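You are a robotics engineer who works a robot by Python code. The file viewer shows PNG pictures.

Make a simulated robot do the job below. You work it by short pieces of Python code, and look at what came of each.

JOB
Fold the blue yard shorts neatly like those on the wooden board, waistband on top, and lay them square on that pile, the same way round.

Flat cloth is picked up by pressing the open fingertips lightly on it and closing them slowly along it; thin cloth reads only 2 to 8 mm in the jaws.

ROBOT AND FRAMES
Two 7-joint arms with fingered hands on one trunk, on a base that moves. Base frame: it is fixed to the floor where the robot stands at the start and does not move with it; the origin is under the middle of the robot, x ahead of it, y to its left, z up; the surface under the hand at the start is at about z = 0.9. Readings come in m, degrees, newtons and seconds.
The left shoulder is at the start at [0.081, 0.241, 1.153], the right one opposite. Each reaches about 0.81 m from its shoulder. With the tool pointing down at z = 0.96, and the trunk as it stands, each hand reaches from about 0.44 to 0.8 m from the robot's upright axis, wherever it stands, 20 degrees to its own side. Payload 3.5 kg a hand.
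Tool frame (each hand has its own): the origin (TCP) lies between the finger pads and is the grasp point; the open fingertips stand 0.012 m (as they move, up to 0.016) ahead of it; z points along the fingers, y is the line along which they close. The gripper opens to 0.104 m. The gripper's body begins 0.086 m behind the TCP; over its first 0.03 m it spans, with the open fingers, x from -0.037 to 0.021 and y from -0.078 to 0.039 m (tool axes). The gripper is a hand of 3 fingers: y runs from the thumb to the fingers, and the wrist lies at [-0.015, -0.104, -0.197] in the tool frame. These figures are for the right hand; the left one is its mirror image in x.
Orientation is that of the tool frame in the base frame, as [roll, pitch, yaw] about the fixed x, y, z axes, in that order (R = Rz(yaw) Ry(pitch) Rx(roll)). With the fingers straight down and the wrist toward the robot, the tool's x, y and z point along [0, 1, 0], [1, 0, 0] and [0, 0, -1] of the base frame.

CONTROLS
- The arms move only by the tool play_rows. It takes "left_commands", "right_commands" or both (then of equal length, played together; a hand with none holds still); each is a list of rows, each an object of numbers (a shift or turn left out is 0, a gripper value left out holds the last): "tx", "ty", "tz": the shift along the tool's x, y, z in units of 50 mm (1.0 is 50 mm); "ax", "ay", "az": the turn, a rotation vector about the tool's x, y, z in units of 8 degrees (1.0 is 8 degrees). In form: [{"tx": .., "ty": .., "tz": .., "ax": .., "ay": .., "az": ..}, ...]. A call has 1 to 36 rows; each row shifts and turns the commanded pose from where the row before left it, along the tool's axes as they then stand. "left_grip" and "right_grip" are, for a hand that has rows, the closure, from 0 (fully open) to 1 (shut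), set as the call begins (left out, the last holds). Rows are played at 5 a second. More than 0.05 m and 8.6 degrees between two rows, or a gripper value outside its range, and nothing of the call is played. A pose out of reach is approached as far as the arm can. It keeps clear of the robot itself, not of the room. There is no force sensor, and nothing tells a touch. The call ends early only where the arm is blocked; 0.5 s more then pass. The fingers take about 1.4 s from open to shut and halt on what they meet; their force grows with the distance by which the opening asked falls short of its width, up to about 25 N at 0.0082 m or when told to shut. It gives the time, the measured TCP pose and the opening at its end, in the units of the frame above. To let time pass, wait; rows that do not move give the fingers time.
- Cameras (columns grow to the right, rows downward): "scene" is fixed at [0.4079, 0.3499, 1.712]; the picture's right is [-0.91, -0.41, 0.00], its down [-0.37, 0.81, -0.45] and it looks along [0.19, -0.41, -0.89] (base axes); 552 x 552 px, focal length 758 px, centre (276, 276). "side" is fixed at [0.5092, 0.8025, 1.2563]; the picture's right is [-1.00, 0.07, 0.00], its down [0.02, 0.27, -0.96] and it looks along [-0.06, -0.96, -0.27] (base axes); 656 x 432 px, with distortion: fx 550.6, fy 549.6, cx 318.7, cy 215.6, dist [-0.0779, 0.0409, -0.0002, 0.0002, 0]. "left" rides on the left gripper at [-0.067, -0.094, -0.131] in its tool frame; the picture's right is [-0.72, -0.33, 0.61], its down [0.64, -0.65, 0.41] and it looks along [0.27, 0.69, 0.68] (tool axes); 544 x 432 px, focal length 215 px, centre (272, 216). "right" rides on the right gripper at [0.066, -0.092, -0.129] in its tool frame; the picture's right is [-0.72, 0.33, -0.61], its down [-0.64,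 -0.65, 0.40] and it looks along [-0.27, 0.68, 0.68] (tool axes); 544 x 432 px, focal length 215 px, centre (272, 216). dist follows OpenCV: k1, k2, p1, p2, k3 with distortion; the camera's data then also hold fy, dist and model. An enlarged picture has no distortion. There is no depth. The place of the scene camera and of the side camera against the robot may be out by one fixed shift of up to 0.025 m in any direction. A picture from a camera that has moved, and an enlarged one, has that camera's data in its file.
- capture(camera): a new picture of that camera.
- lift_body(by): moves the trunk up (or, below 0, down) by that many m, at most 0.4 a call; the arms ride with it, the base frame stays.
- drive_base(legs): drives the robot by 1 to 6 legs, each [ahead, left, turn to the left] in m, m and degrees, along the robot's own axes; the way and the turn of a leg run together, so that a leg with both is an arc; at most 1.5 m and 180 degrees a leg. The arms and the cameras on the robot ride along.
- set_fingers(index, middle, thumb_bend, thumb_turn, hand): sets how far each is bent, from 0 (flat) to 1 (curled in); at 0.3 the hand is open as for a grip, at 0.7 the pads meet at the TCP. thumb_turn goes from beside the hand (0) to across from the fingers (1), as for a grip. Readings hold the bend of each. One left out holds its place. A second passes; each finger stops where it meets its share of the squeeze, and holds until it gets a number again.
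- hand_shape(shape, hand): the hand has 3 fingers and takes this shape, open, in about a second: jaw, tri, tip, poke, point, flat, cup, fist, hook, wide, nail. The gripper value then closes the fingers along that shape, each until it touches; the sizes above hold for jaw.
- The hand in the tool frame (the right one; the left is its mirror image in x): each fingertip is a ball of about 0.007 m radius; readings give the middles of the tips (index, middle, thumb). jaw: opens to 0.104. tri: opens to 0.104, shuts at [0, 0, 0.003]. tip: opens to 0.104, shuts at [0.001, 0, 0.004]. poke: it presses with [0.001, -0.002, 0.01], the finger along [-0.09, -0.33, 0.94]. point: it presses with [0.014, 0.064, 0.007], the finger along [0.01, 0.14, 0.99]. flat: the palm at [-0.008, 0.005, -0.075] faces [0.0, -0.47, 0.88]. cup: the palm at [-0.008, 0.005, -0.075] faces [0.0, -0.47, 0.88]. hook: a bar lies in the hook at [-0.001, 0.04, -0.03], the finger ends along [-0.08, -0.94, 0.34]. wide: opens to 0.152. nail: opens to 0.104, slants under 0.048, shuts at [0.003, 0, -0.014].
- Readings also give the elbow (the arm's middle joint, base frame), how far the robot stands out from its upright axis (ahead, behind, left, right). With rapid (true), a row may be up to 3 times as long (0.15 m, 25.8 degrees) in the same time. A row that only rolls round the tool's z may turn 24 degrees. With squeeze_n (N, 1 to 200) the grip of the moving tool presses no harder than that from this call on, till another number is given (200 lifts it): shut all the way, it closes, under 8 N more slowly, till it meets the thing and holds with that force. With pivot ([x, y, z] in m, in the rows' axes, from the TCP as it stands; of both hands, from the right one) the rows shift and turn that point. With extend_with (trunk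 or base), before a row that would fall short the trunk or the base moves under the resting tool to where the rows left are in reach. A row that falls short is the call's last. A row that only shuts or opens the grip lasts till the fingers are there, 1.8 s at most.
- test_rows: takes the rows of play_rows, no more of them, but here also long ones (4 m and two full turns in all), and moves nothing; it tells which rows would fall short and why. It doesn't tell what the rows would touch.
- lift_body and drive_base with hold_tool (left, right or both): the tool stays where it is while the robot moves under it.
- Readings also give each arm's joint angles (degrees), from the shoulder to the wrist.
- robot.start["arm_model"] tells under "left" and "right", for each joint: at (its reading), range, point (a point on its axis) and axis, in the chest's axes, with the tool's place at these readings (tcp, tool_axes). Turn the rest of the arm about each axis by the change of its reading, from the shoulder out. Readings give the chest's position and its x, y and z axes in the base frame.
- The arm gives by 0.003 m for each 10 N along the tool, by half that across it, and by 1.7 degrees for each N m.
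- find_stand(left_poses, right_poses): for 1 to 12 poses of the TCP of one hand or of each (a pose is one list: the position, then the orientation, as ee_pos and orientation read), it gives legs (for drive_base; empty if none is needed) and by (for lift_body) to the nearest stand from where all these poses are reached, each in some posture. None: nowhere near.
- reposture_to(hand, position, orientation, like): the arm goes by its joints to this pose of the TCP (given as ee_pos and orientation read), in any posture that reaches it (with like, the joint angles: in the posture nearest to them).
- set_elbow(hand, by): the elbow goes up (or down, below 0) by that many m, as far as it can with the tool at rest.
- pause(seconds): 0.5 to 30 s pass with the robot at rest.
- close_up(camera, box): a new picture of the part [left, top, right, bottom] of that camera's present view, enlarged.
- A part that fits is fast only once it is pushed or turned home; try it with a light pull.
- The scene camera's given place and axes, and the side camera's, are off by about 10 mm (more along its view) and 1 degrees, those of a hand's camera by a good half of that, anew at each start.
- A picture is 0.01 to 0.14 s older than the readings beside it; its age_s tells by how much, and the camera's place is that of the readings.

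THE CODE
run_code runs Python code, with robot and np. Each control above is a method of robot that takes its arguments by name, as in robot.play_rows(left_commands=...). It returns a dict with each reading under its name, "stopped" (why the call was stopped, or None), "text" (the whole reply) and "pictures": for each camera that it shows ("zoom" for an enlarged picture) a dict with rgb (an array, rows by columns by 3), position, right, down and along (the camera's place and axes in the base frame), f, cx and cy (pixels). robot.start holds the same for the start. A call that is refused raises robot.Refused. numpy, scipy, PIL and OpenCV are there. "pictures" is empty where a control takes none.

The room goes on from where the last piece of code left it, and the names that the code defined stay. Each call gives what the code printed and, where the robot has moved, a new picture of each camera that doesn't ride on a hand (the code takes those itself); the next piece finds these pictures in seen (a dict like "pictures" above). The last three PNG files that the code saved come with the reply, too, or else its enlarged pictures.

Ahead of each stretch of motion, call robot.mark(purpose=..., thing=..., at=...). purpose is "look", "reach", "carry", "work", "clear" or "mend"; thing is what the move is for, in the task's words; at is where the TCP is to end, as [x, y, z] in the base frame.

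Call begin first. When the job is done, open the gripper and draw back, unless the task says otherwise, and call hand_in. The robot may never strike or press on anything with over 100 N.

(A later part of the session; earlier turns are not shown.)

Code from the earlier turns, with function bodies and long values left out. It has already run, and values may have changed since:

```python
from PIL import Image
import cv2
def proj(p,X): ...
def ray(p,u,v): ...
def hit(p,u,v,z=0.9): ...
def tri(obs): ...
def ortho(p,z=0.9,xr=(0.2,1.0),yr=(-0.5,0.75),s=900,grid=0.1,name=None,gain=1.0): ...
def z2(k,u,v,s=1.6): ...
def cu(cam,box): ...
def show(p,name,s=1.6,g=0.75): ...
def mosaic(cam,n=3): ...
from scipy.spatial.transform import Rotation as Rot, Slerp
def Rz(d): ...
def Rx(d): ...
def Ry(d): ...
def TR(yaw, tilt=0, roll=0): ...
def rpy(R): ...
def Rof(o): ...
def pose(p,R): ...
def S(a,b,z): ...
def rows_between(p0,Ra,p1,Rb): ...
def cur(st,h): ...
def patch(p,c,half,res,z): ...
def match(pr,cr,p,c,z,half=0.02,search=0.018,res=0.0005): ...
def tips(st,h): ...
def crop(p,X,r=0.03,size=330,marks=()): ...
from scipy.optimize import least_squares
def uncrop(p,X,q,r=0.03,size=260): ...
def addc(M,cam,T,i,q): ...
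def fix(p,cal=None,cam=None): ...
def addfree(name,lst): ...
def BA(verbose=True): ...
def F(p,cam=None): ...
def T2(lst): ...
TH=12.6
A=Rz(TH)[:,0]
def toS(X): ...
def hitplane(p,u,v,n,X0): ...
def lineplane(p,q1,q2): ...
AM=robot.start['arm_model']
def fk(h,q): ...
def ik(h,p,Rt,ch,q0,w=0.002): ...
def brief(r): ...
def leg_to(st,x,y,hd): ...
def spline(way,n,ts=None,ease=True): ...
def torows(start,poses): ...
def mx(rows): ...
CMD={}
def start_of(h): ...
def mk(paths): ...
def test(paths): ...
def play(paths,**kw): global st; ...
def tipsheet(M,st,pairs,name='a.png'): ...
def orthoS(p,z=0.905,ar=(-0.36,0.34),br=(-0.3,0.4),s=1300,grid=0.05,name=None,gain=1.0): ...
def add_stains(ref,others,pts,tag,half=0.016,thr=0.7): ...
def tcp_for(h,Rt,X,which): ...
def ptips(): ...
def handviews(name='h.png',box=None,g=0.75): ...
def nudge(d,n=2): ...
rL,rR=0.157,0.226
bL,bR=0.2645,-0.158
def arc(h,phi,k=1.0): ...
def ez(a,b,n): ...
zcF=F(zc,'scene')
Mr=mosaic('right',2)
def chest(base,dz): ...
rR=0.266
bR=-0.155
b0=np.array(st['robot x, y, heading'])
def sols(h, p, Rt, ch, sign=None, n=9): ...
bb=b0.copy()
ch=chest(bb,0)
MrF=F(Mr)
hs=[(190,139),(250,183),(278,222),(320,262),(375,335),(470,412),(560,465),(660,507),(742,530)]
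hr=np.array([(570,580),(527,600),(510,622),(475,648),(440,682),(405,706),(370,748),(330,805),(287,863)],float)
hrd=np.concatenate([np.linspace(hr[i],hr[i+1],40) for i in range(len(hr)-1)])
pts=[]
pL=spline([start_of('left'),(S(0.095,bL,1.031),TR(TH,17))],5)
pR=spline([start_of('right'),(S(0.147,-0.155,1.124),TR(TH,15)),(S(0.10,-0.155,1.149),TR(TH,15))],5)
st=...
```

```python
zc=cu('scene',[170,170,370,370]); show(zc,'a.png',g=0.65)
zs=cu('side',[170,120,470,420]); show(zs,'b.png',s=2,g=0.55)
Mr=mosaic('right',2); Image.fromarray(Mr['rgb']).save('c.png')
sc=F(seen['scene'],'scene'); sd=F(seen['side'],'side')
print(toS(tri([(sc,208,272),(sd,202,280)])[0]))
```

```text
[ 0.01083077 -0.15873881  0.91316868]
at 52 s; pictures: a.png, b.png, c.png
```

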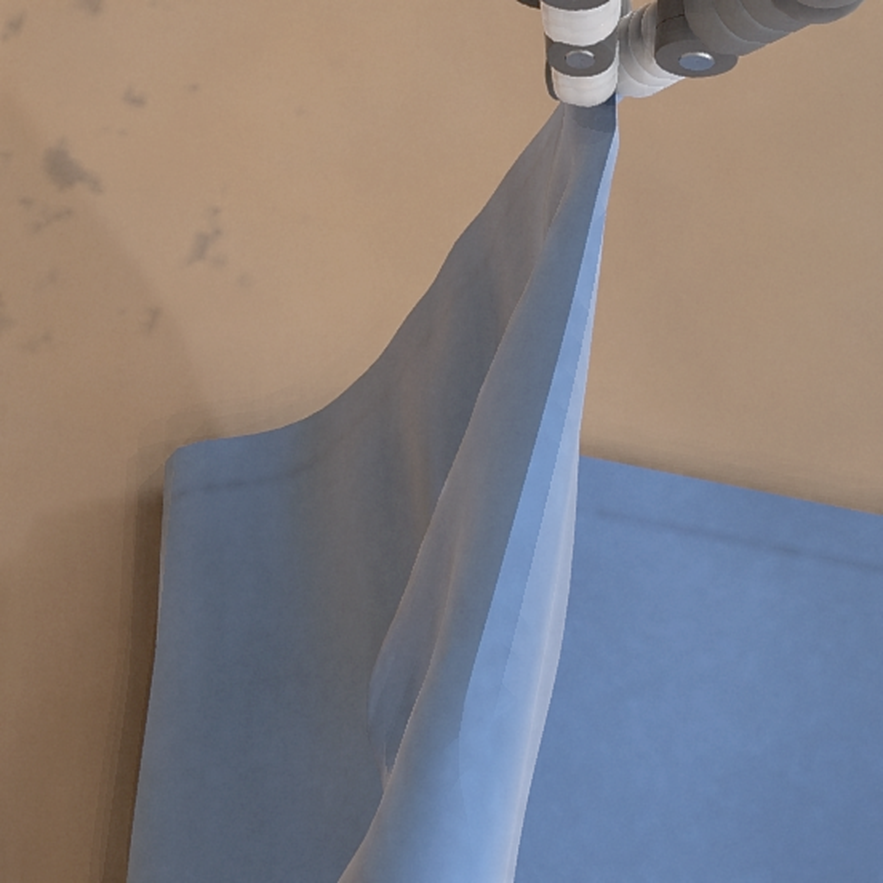

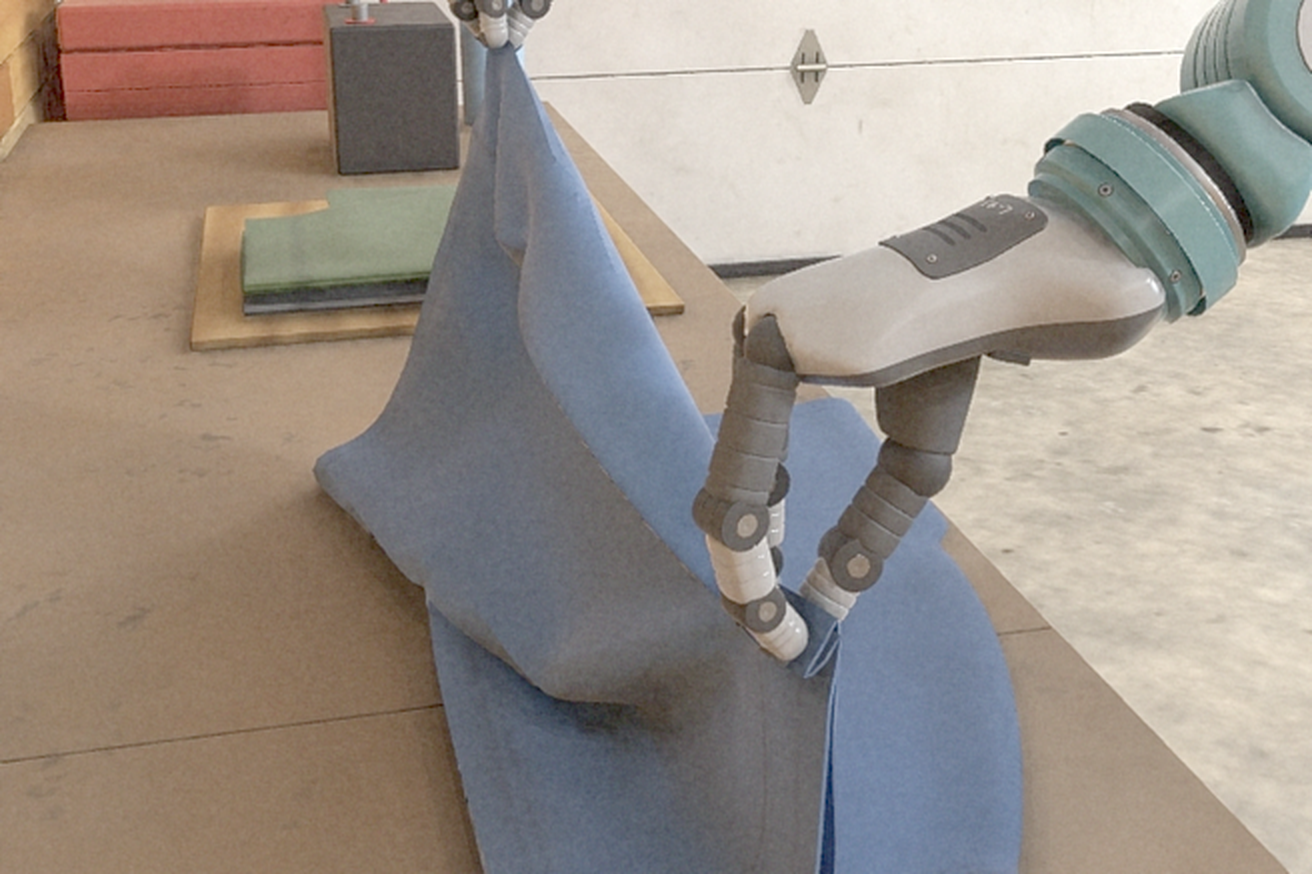

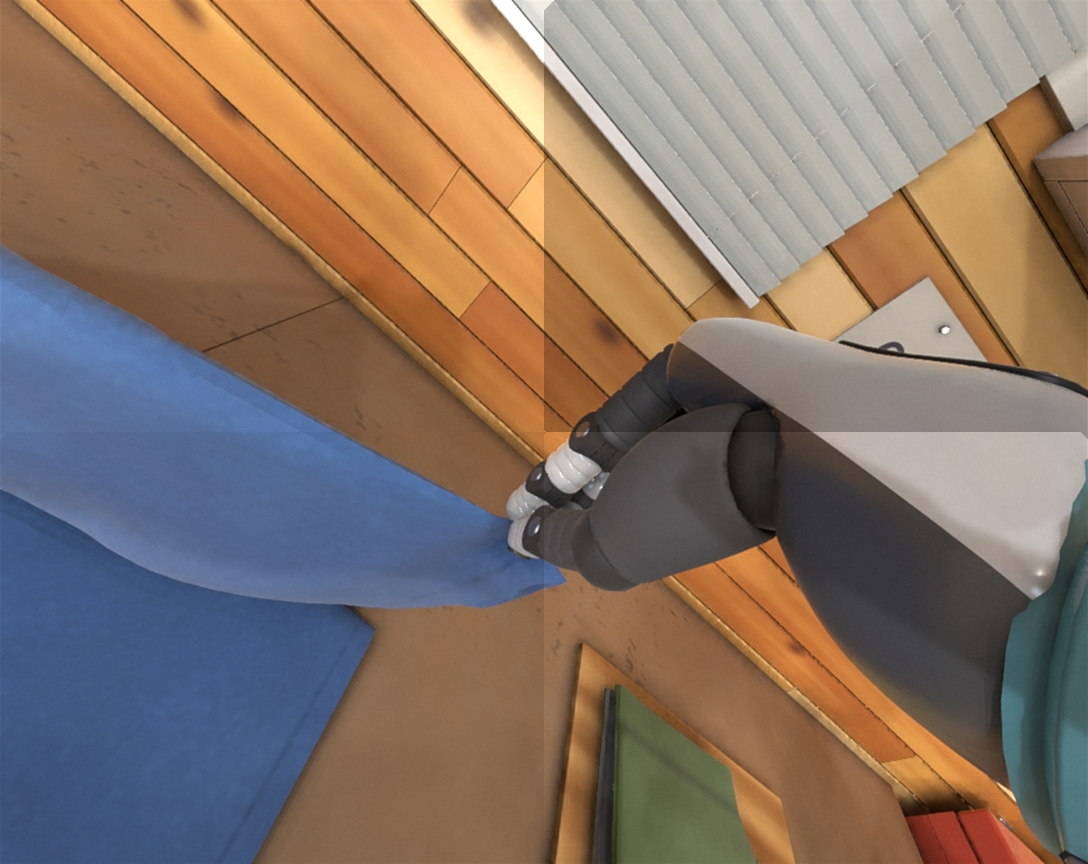

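```python
def arc(h,phi):
    r=(rL if h=='left' else rR); f=np.radians(phi)
    z=0.905+r*np.sin(f)+0.009*np.cos(f)**2
    tilt=np.interp(phi,[110,128,165],[17,17,36]) if h=='left' else np.interp(phi,[110,165],[15,17])
    return (S(r*np.cos(f),bL if h=='left' else bR,z),TR(TH,tilt))
pL=[arc('left',f) for f in ez(129,167,10)]; pR=[arc('right',f) for f in ez(111.5,167,10)]
robot.mark(purpose='work',thing='fold the far leg of the blue shorts over the near one',at=[float(v) for v in pR[-1][0]])
t=robot.test_rows(**mk({'left':pL,'right':pR}))['text']; print(t)
if t.startswith('every'):
    play({'left':pL,'right':pR}); handviews()
    Ms=mosaic('scene',2); orthoS(F(Ms),z=0.912,ar=(-0.36,0.1),br=(-0.24,0.32),s=1800,grid=0.02,gain=1.3,name='b.png')
    show(cu('side',[170,220,500,432]),'a.png',s=2,g=0.55)
```

```text
every row is in reach
left fingertips at the last pose, as now bent (base frame): [[0.412, 0.385, 0.948], [0.406, 0.403, 0.947], [0.398, 0.388, 0.939]]
right fingertips at the last pose, as now bent (base frame): [[0.392, -0.038, 0.97], [0.396, -0.053, 0.971], [0.386, -0.045, 0.968]]
left off (a,b,z mm) [-0.  -0.1  0.1] deg 0.46
right off (a,b,z mm) [ 0.6 -0.   0. ] deg 0.2
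t 55.4 stopped None base [-0.1645, 0.0191, 17.5] chest [-0.1067, 0.0409, 1.1509]
  left S [-0.153   0.2644  0.949 ] [144.4, 0.2, 102.5] w 0.0 bend [0.67, 0.71, 0.7, 1.0] q [47.4, 31.5, -38.1, 107.6, 2.7, -58.1, 45.1] elb [-0.034, 0.467, 0.949]
  right S [-0.2585 -0.155   0.9734] [163.2, 0.0, 102.6] w 0.0 bend [0.71, 0.72, 0.7, 1.0] q [128.2, 56.6, -125.6, 135.7, -144.7, 70.5, -80.6] elb [0.221, -0.358, 1.22]
at 56 s; pictures: scene, side, h.png, b.png, a.png
```

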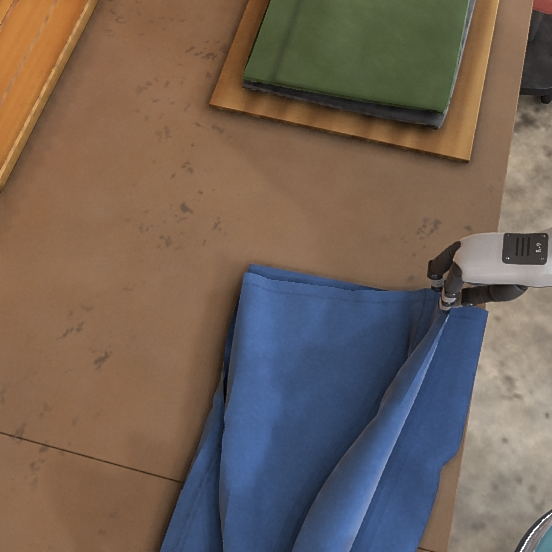

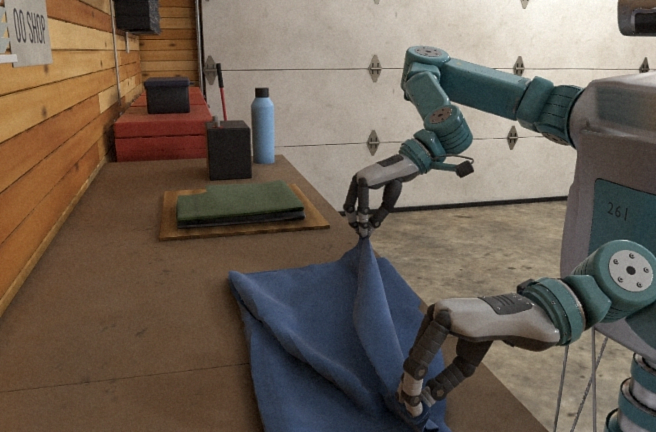

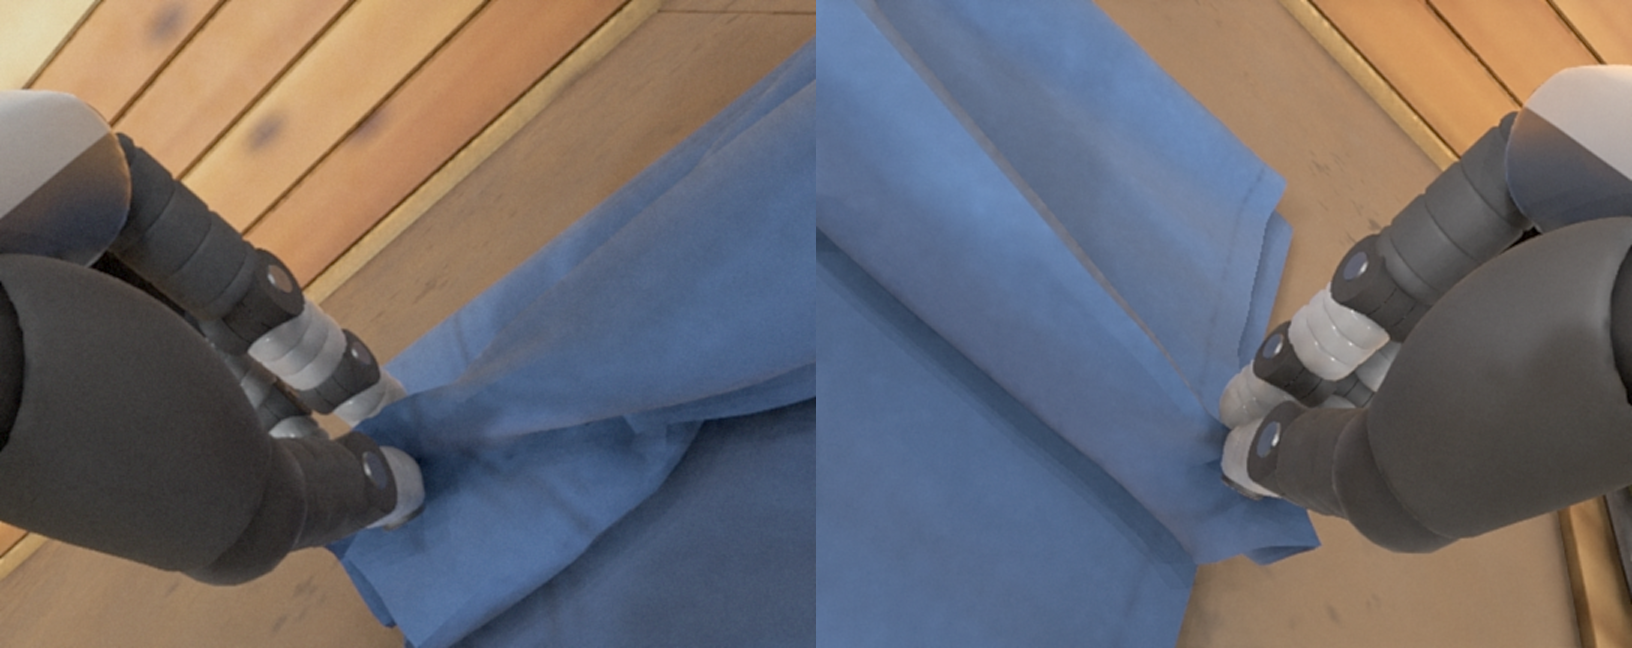

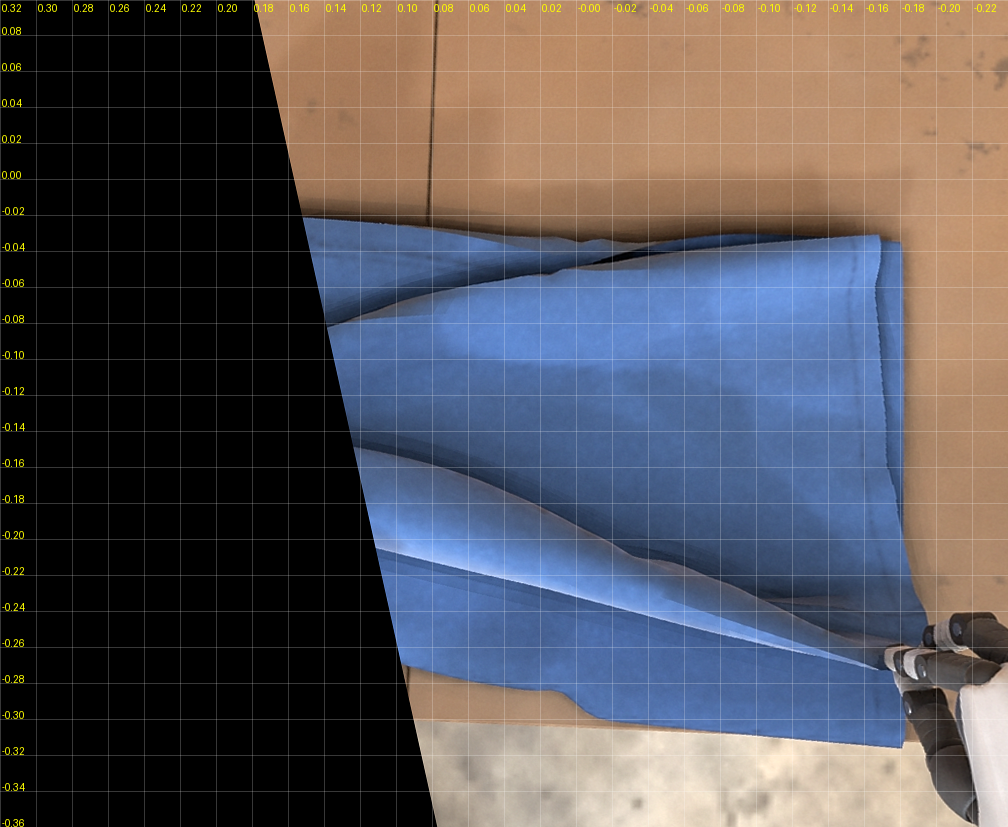

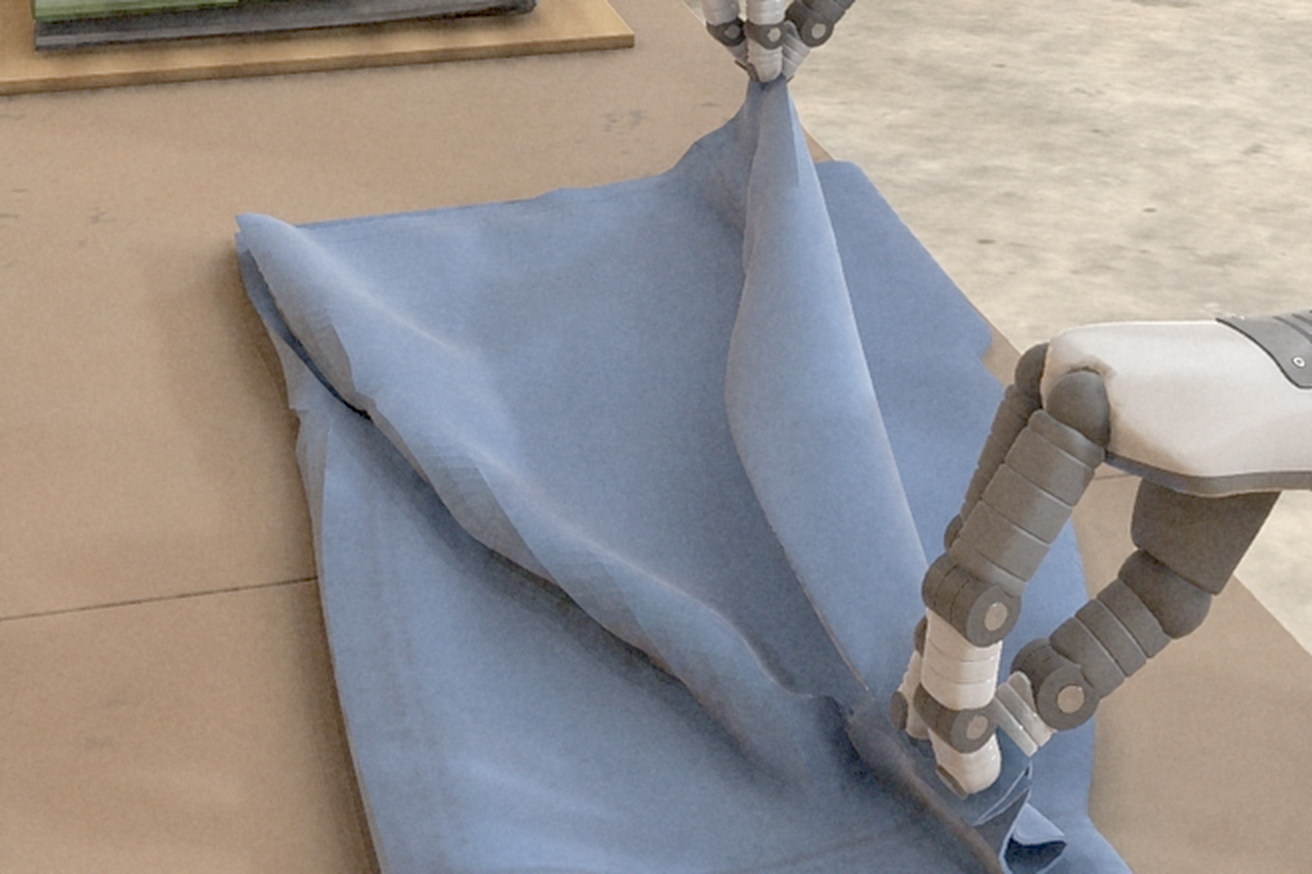

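```python
def enh(p,name,s=1.6,k=3.0):
    a=p['rgb'].astype(np.float32); g=cv2.GaussianBlur(a,(0,0),1.0); b=cv2.GaussianBlur(a,(0,0),14)
    o=np.clip(b*1.15+k*(g-b),0,255).astype(np.uint8)
    Image.fromarray(o).resize((int(a.shape[1]*s),int(a.shape[0]*s)),Image.LANCZOS).save(name)
enh(cu('scene',[340,270,490,420]),'a.png'); enh(cu('scene',[200,360,400,552]),'b.png'); enh(cu('right',[60,120,310,320]),'c.png',s=2)
```

```text
at 56 s; pictures: a.png, b.png, c.png
```

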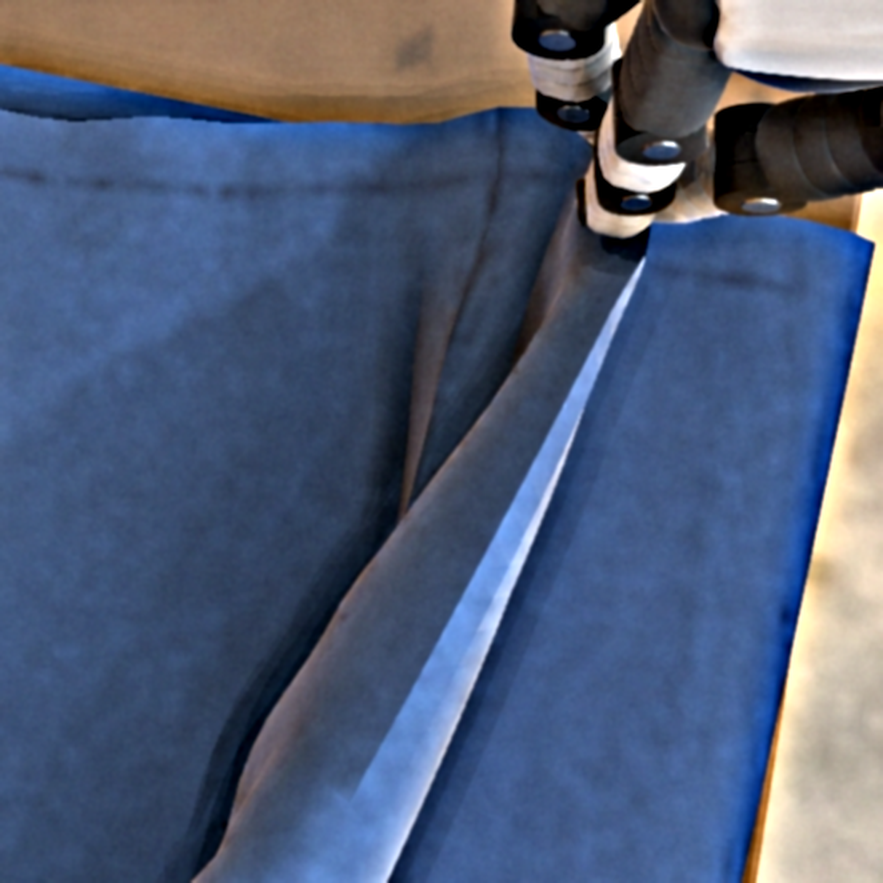

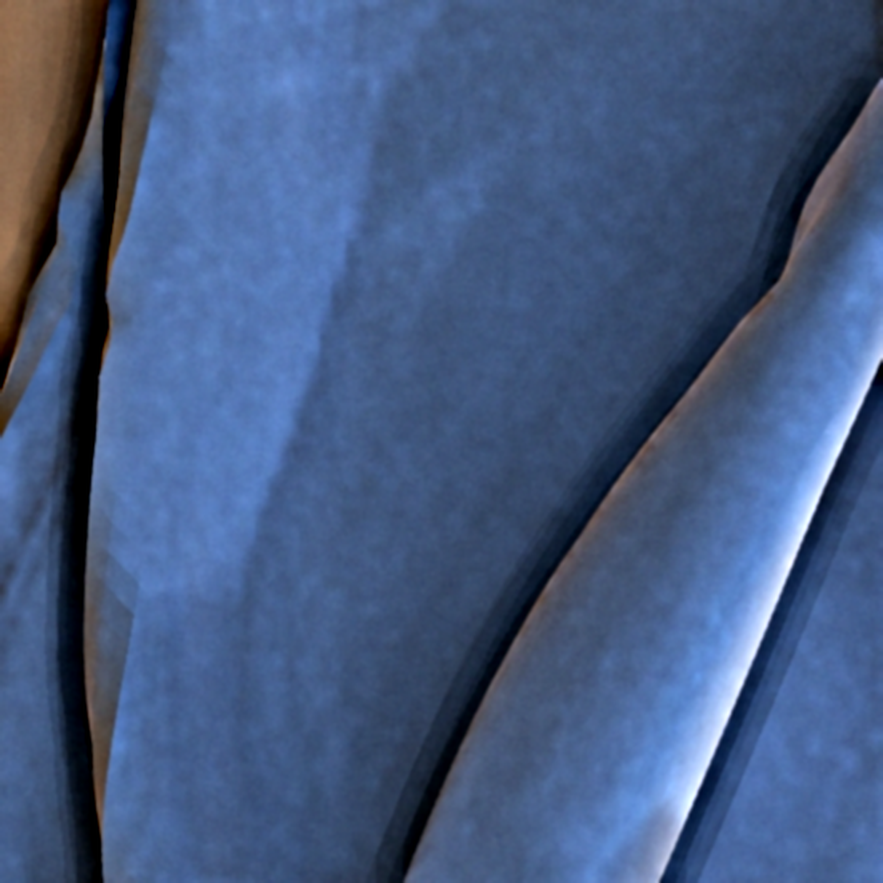

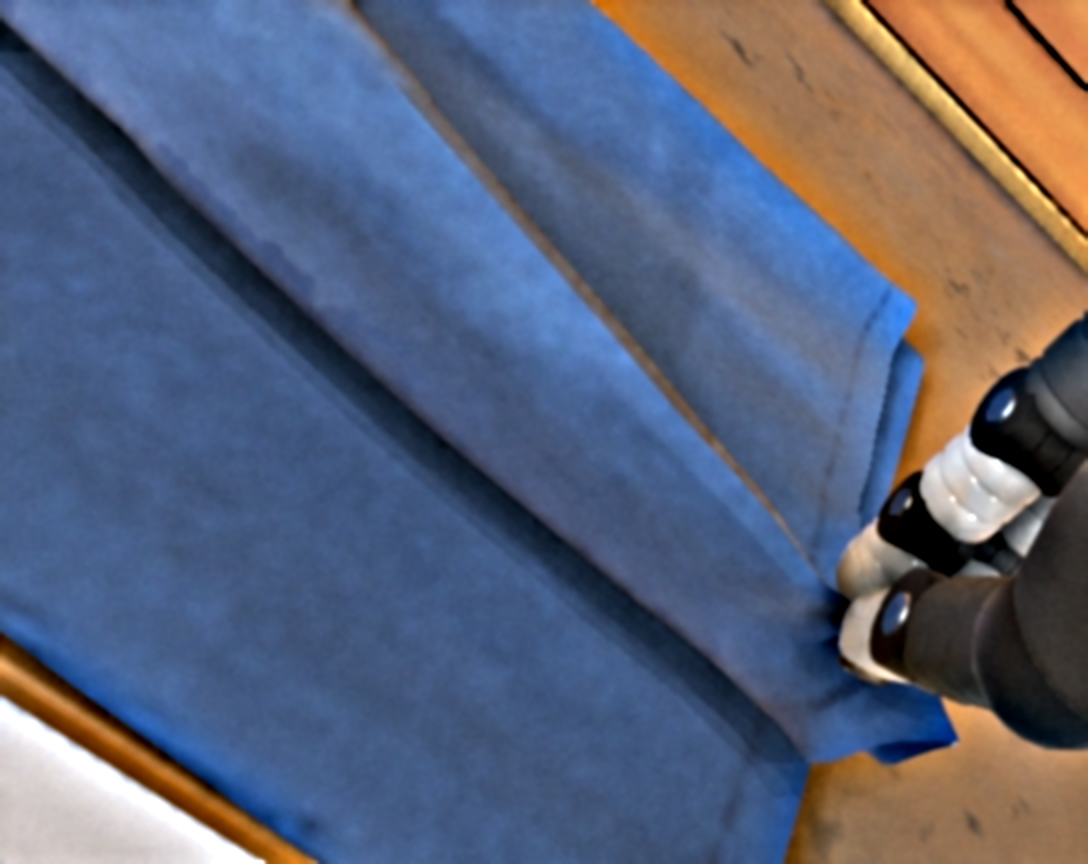

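```python
robot.mark(purpose='mend',thing='centre fold of the blue shorts',at=[float(v) for v in S(-0.005,-0.155,1.168)])
pL=spline([start_of('left'),(S(-0.085,bL,1.01),TR(TH,33)),(S(-0.035,bL,1.048),TR(TH,32)),(S(0.0,bL,1.055),TR(TH,32))],12,ts=[0,0.45,0.8,1])
pR=spline([start_of('right'),(S(-0.14,bR,1.075),TR(TH,19)),(S(-0.05,bR,1.15),TR(TH,23)),(S(0.0,bR,1.168),TR(TH,26))],12,ts=[0,0.45,0.8,1])
t=robot.test_rows(**mk({'left':pL,'right':pR}))['text']; print(t)
if t.startswith('every'):
    play({'left':pL,'right':pR})
    show(cu('side',[110,100,500,432]),'a.png',s=2,g=0.55)
```

```text
every row is in reach
left fingertips at the last pose, as now bent (base frame): [[0.562, 0.418, 1.054], [0.555, 0.436, 1.053], [0.546, 0.421, 1.045]]
right fingertips at the last pose, as now bent (base frame): [[0.645, 0.019, 1.165], [0.65, 0.004, 1.166], [0.639, 0.012, 1.162]]
left off (a,b,z mm) [ 0.4  0.7 -0.3] deg 0.3
right off (a,b,z mm) [ 0.9  0.7 -0.9] deg 0.22
t 58.5 stopped None base [-0.1645, 0.0191, 17.5] chest [-0.1072, 0.0409, 1.1524]
  left S [4.0000e-04 2.6520e-01 1.0547e+00] [148.2, 0.1, 102.4] w 0.0 bend [0.67, 0.71, 0.7, 1.0] q [81.5, 13.3, -40.5, 56.8, 20.9, -48.8, 25.7] elb [0.098, 0.413, 1.075]
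  right S [ 9.0000e-04 -1.5430e-01  1.1671e+00] [154.2, -0.1, 102.6] w 0.0 bend [0.71, 0.72, 0.7, 1.0] q [127.4, 28.5, -113.0, 60.4, -108.4, 44.7, -129.3] elb [0.261, -0.221, 1.267]
at 59 s; pictures: scene, side, a.png
```

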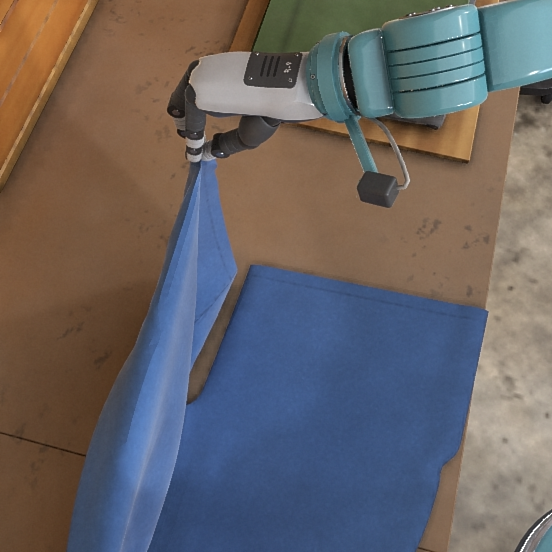

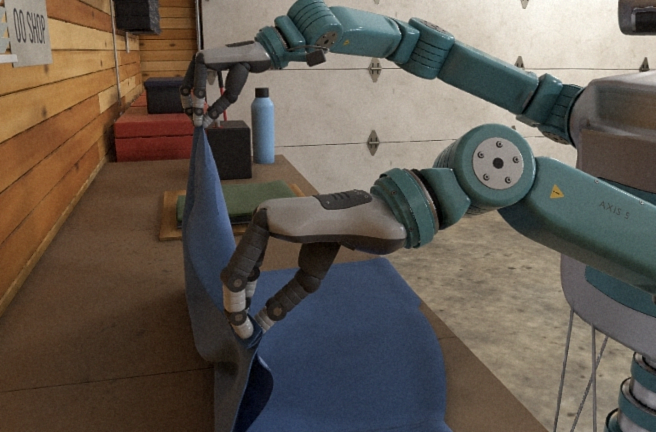

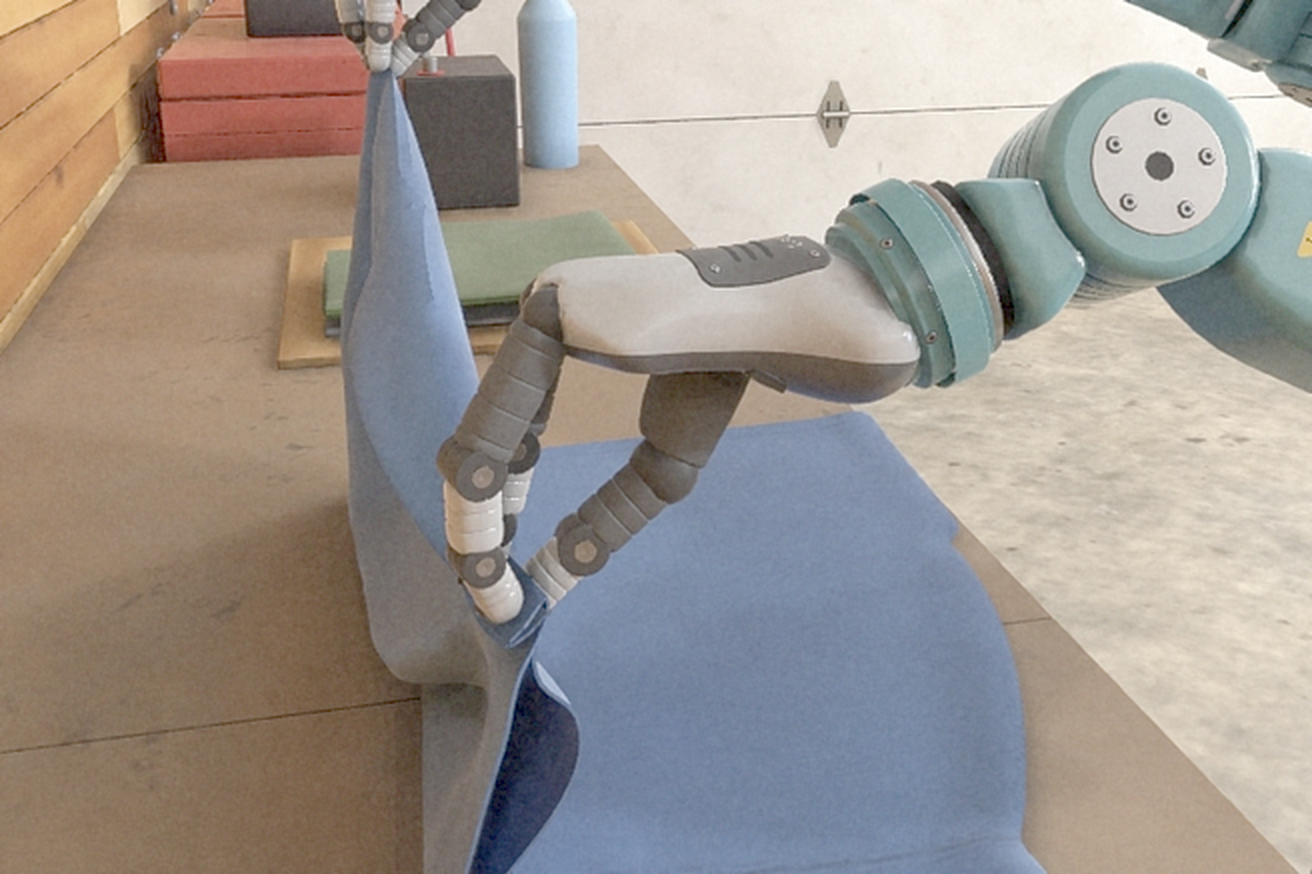

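```python
def PL(x,h,t): return (S(-x,bL,0.908+h),TR(TH,t))
def PR(x,h,t): return (S(-x,bR,0.905+h),TR(TH,t))
robot.mark(purpose='mend',thing='centre fold of the blue shorts',at=[float(v) for v in PR(0.095,0.195,20)[0]])
pL=spline([start_of('left'),PL(0.022,0.155,32),PL(0.045,0.145,32),PL(0.058,0.115,33)],9)
pR=spline([start_of('right'),PR(0.04,0.274,24),PR(0.08,0.258,22),PR(0.095,0.195,20)],9)
play({'left':pL,'right':pR})
show(cu('side',[110,100,500,432]),'a.png',s=2,g=0.55)
```

```text
left off (a,b,z mm) [ 0.3  0.4 -0.3] deg 0.14
right off (a,b,z mm) [ 0.5 -0.6 -0.4] deg 0.3
t 60.9 stopped None base [-0.1645, 0.0191, 17.5] chest [-0.1071, 0.0407, 1.1525]
  left S [-0.0577  0.2649  1.0227] [147.1, -0.1, 102.6] w 0.0 bend [0.67, 0.71, 0.7, 1.0] q [69.2, 22.0, -40.3, 81.4, 15.4, -56.3, 34.4] elb [0.054, 0.446, 1.021]
  right S [-0.0945 -0.1556  1.0996] [160.1, 0.2, 102.4] w 0.0 bend [0.71, 0.72, 0.7, 1.0] q [132.6, 41.9, -118.2, 93.5, -119.5, 53.5, -109.1] elb [0.241, -0.292, 1.268]
at 61 s; pictures: scene, side, a.png
```

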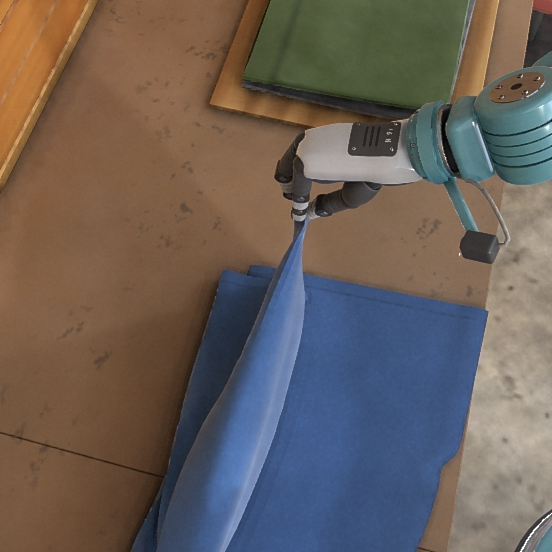

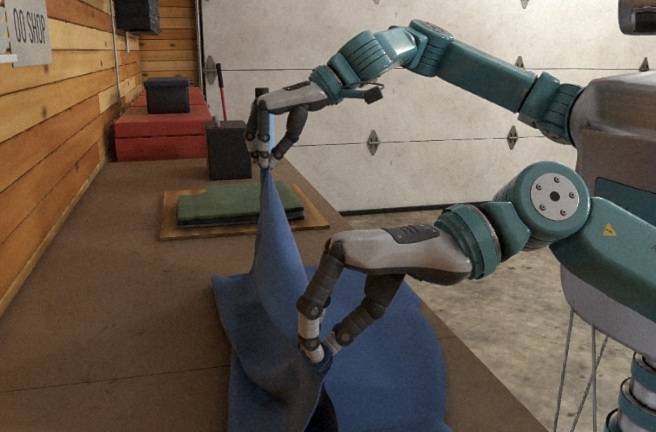

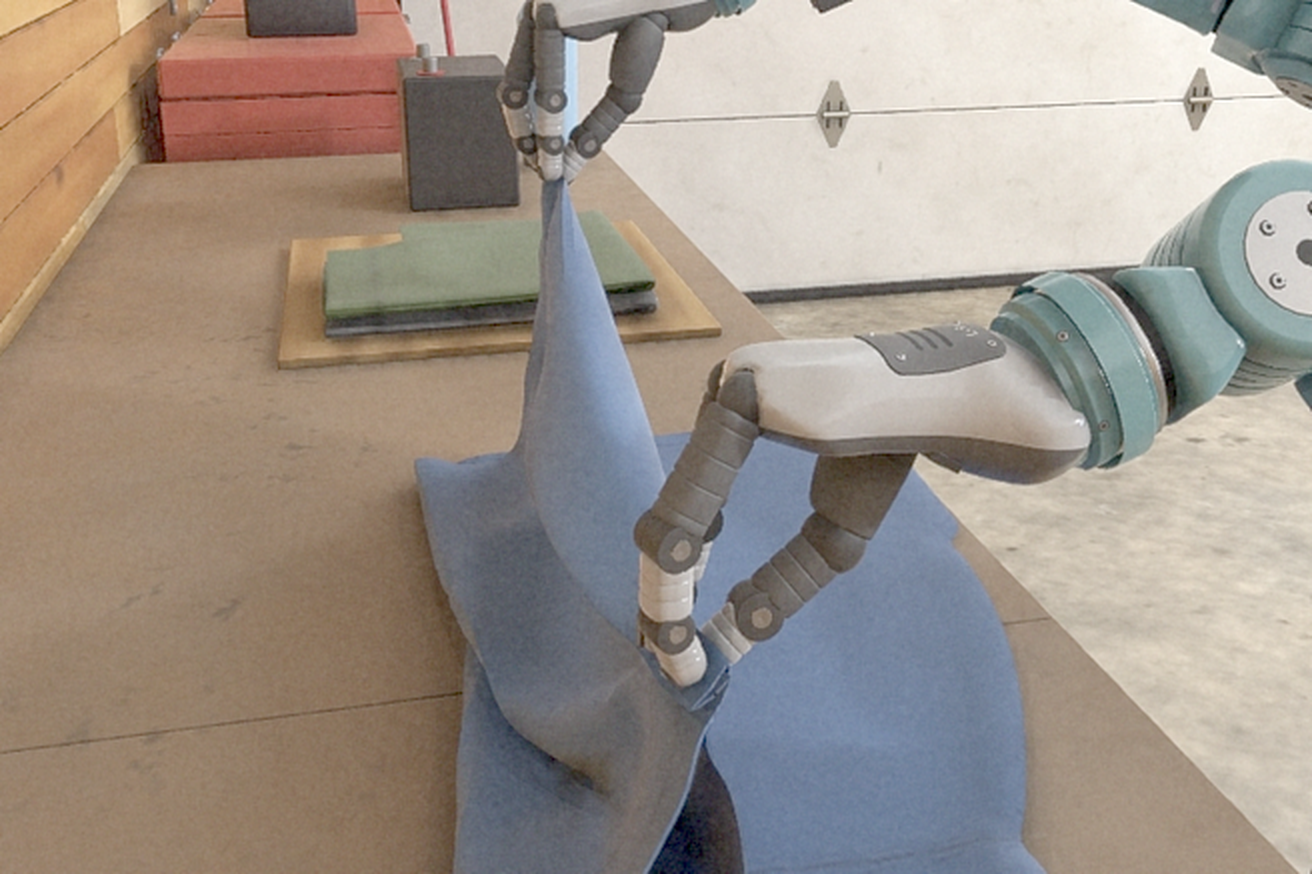

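```python
Ml=mosaic('left',2); Image.fromarray((255*(Ml['rgb']/255.)**0.65).astype(np.uint8)).save('a.png')
show(cu('side',[260,330,400,432]),'b.png',s=1.6,g=0.5)
```

```text
at 61 s; pictures: a.png, b.png
```

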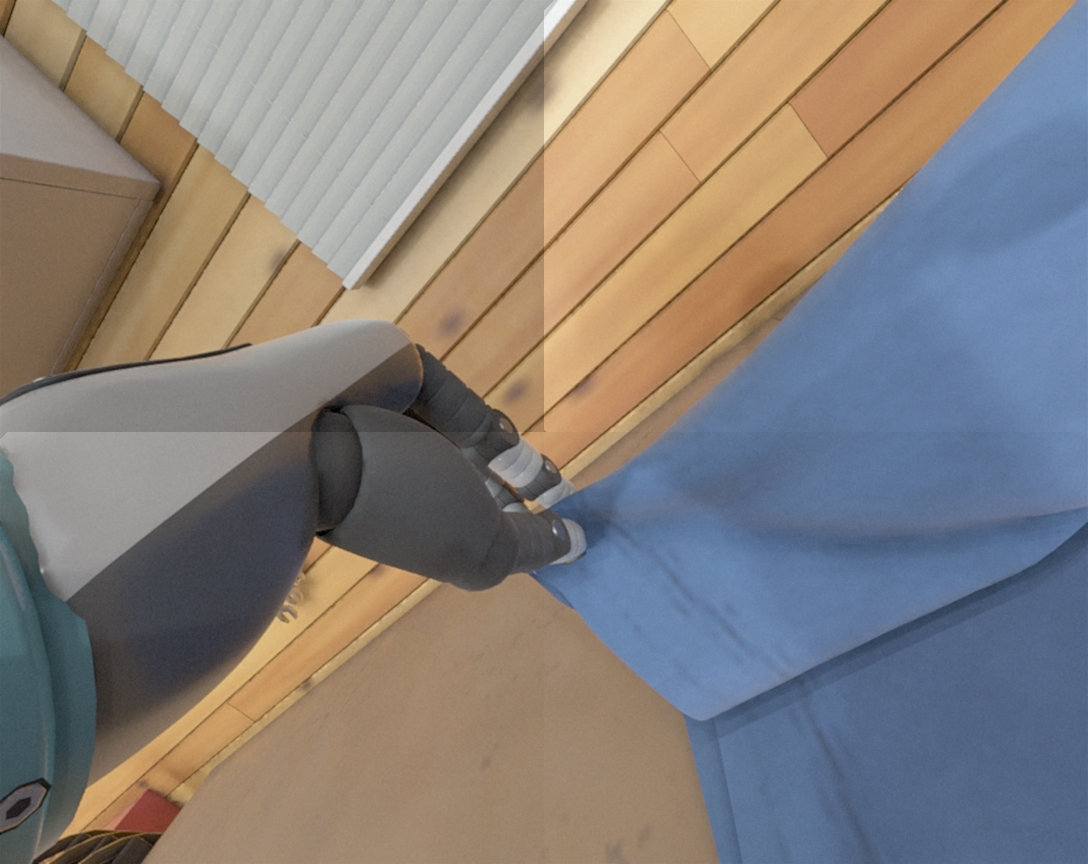

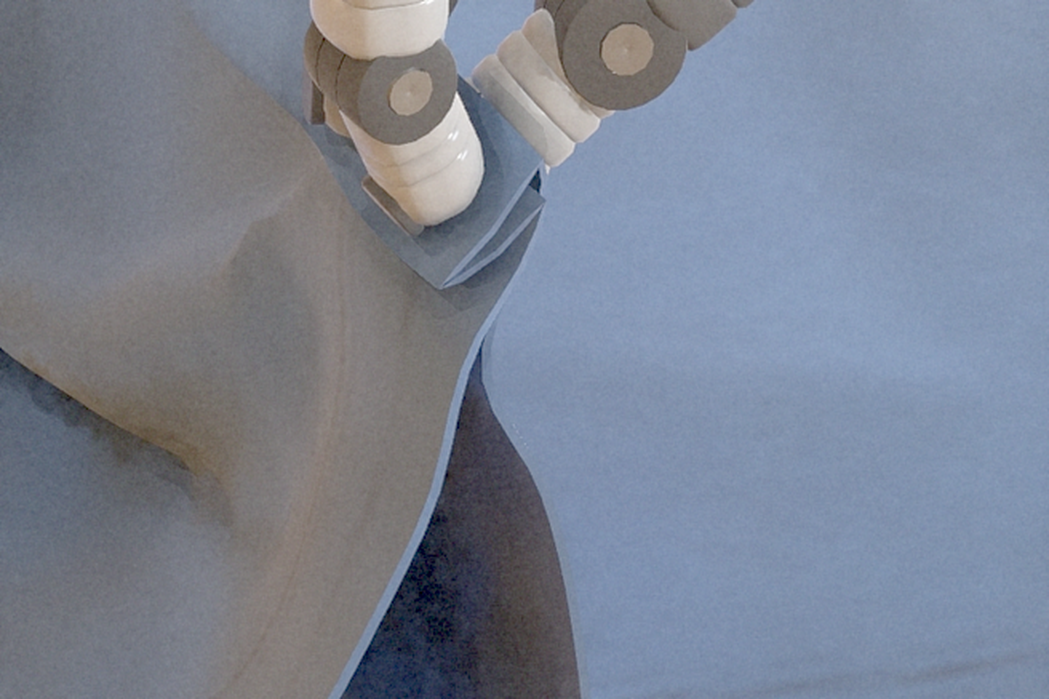

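```python
robot.mark(purpose='work',thing='fold the far leg of the blue shorts over the near one',at=[float(v) for v in PR(0.27,0.022,17)[0]])
pL=spline([start_of('left'),PL(0.11,0.064,35),PL(0.148,0.031,37),PL(0.162,0.022,38)],11,ts=[0,0.5,0.87,1])
pR=spline([start_of('right'),PR(0.185,0.098,18),PR(0.252,0.036,17),PR(0.272,0.023,17)],11,ts=[0,0.5,0.87,1])
t=robot.test_rows(**mk({'left':pL,'right':pR}))['text']; print(t)
if t.startswith('every'):
    play({'left':pL,'right':pR}); handviews()
    Ms=mosaic('scene',2); orthoS(F(Ms),z=0.912,ar=(-0.36,0.1),br=(-0.24,0.2),s=1800,grid=0.02,gain=1.3,name='b.png')
    show(cu('side',[170,220,500,432]),'a.png',s=2,g=0.55)
```

```text
every row is in reach
left fingertips at the last pose, as now bent (base frame): [[0.404, 0.383, 0.93], [0.397, 0.401, 0.928], [0.389, 0.386, 0.92]]
right fingertips at the last pose, as now bent (base frame): [[0.379, -0.041, 0.925], [0.383, -0.056, 0.926], [0.373, -0.048, 0.923]]
left off (a,b,z mm) [ 0.5  0.7 -0.5] deg 0.25
right off (a,b,z mm) [ 0.2 -0.   1. ] deg 0.17
t 64.0 stopped None base [-0.1645, 0.0191, 17.5] chest [-0.107, 0.0408, 1.152]
  left S [-0.1615  0.2652  0.9295] [142.1, -0.2, 102.7] w 0.0 bend [0.67, 0.71, 0.7, 1.0] q [42.8, 32.1, -38.3, 108.5, -3.6, -54.2, 48.5] elb [-0.051, 0.464, 0.938]
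  right S [-0.2718 -0.155   0.929 ] [162.9, -0.1, 102.5] w 0.0 bend [0.71, 0.72, 0.7, 1.0] q [116.7, 57.5, -123.9, 137.2, -155.6, 73.6, -76.9] elb [0.229, -0.358, 1.186]
at 64 s; pictures: scene, side, h.png, b.png, a.png
```

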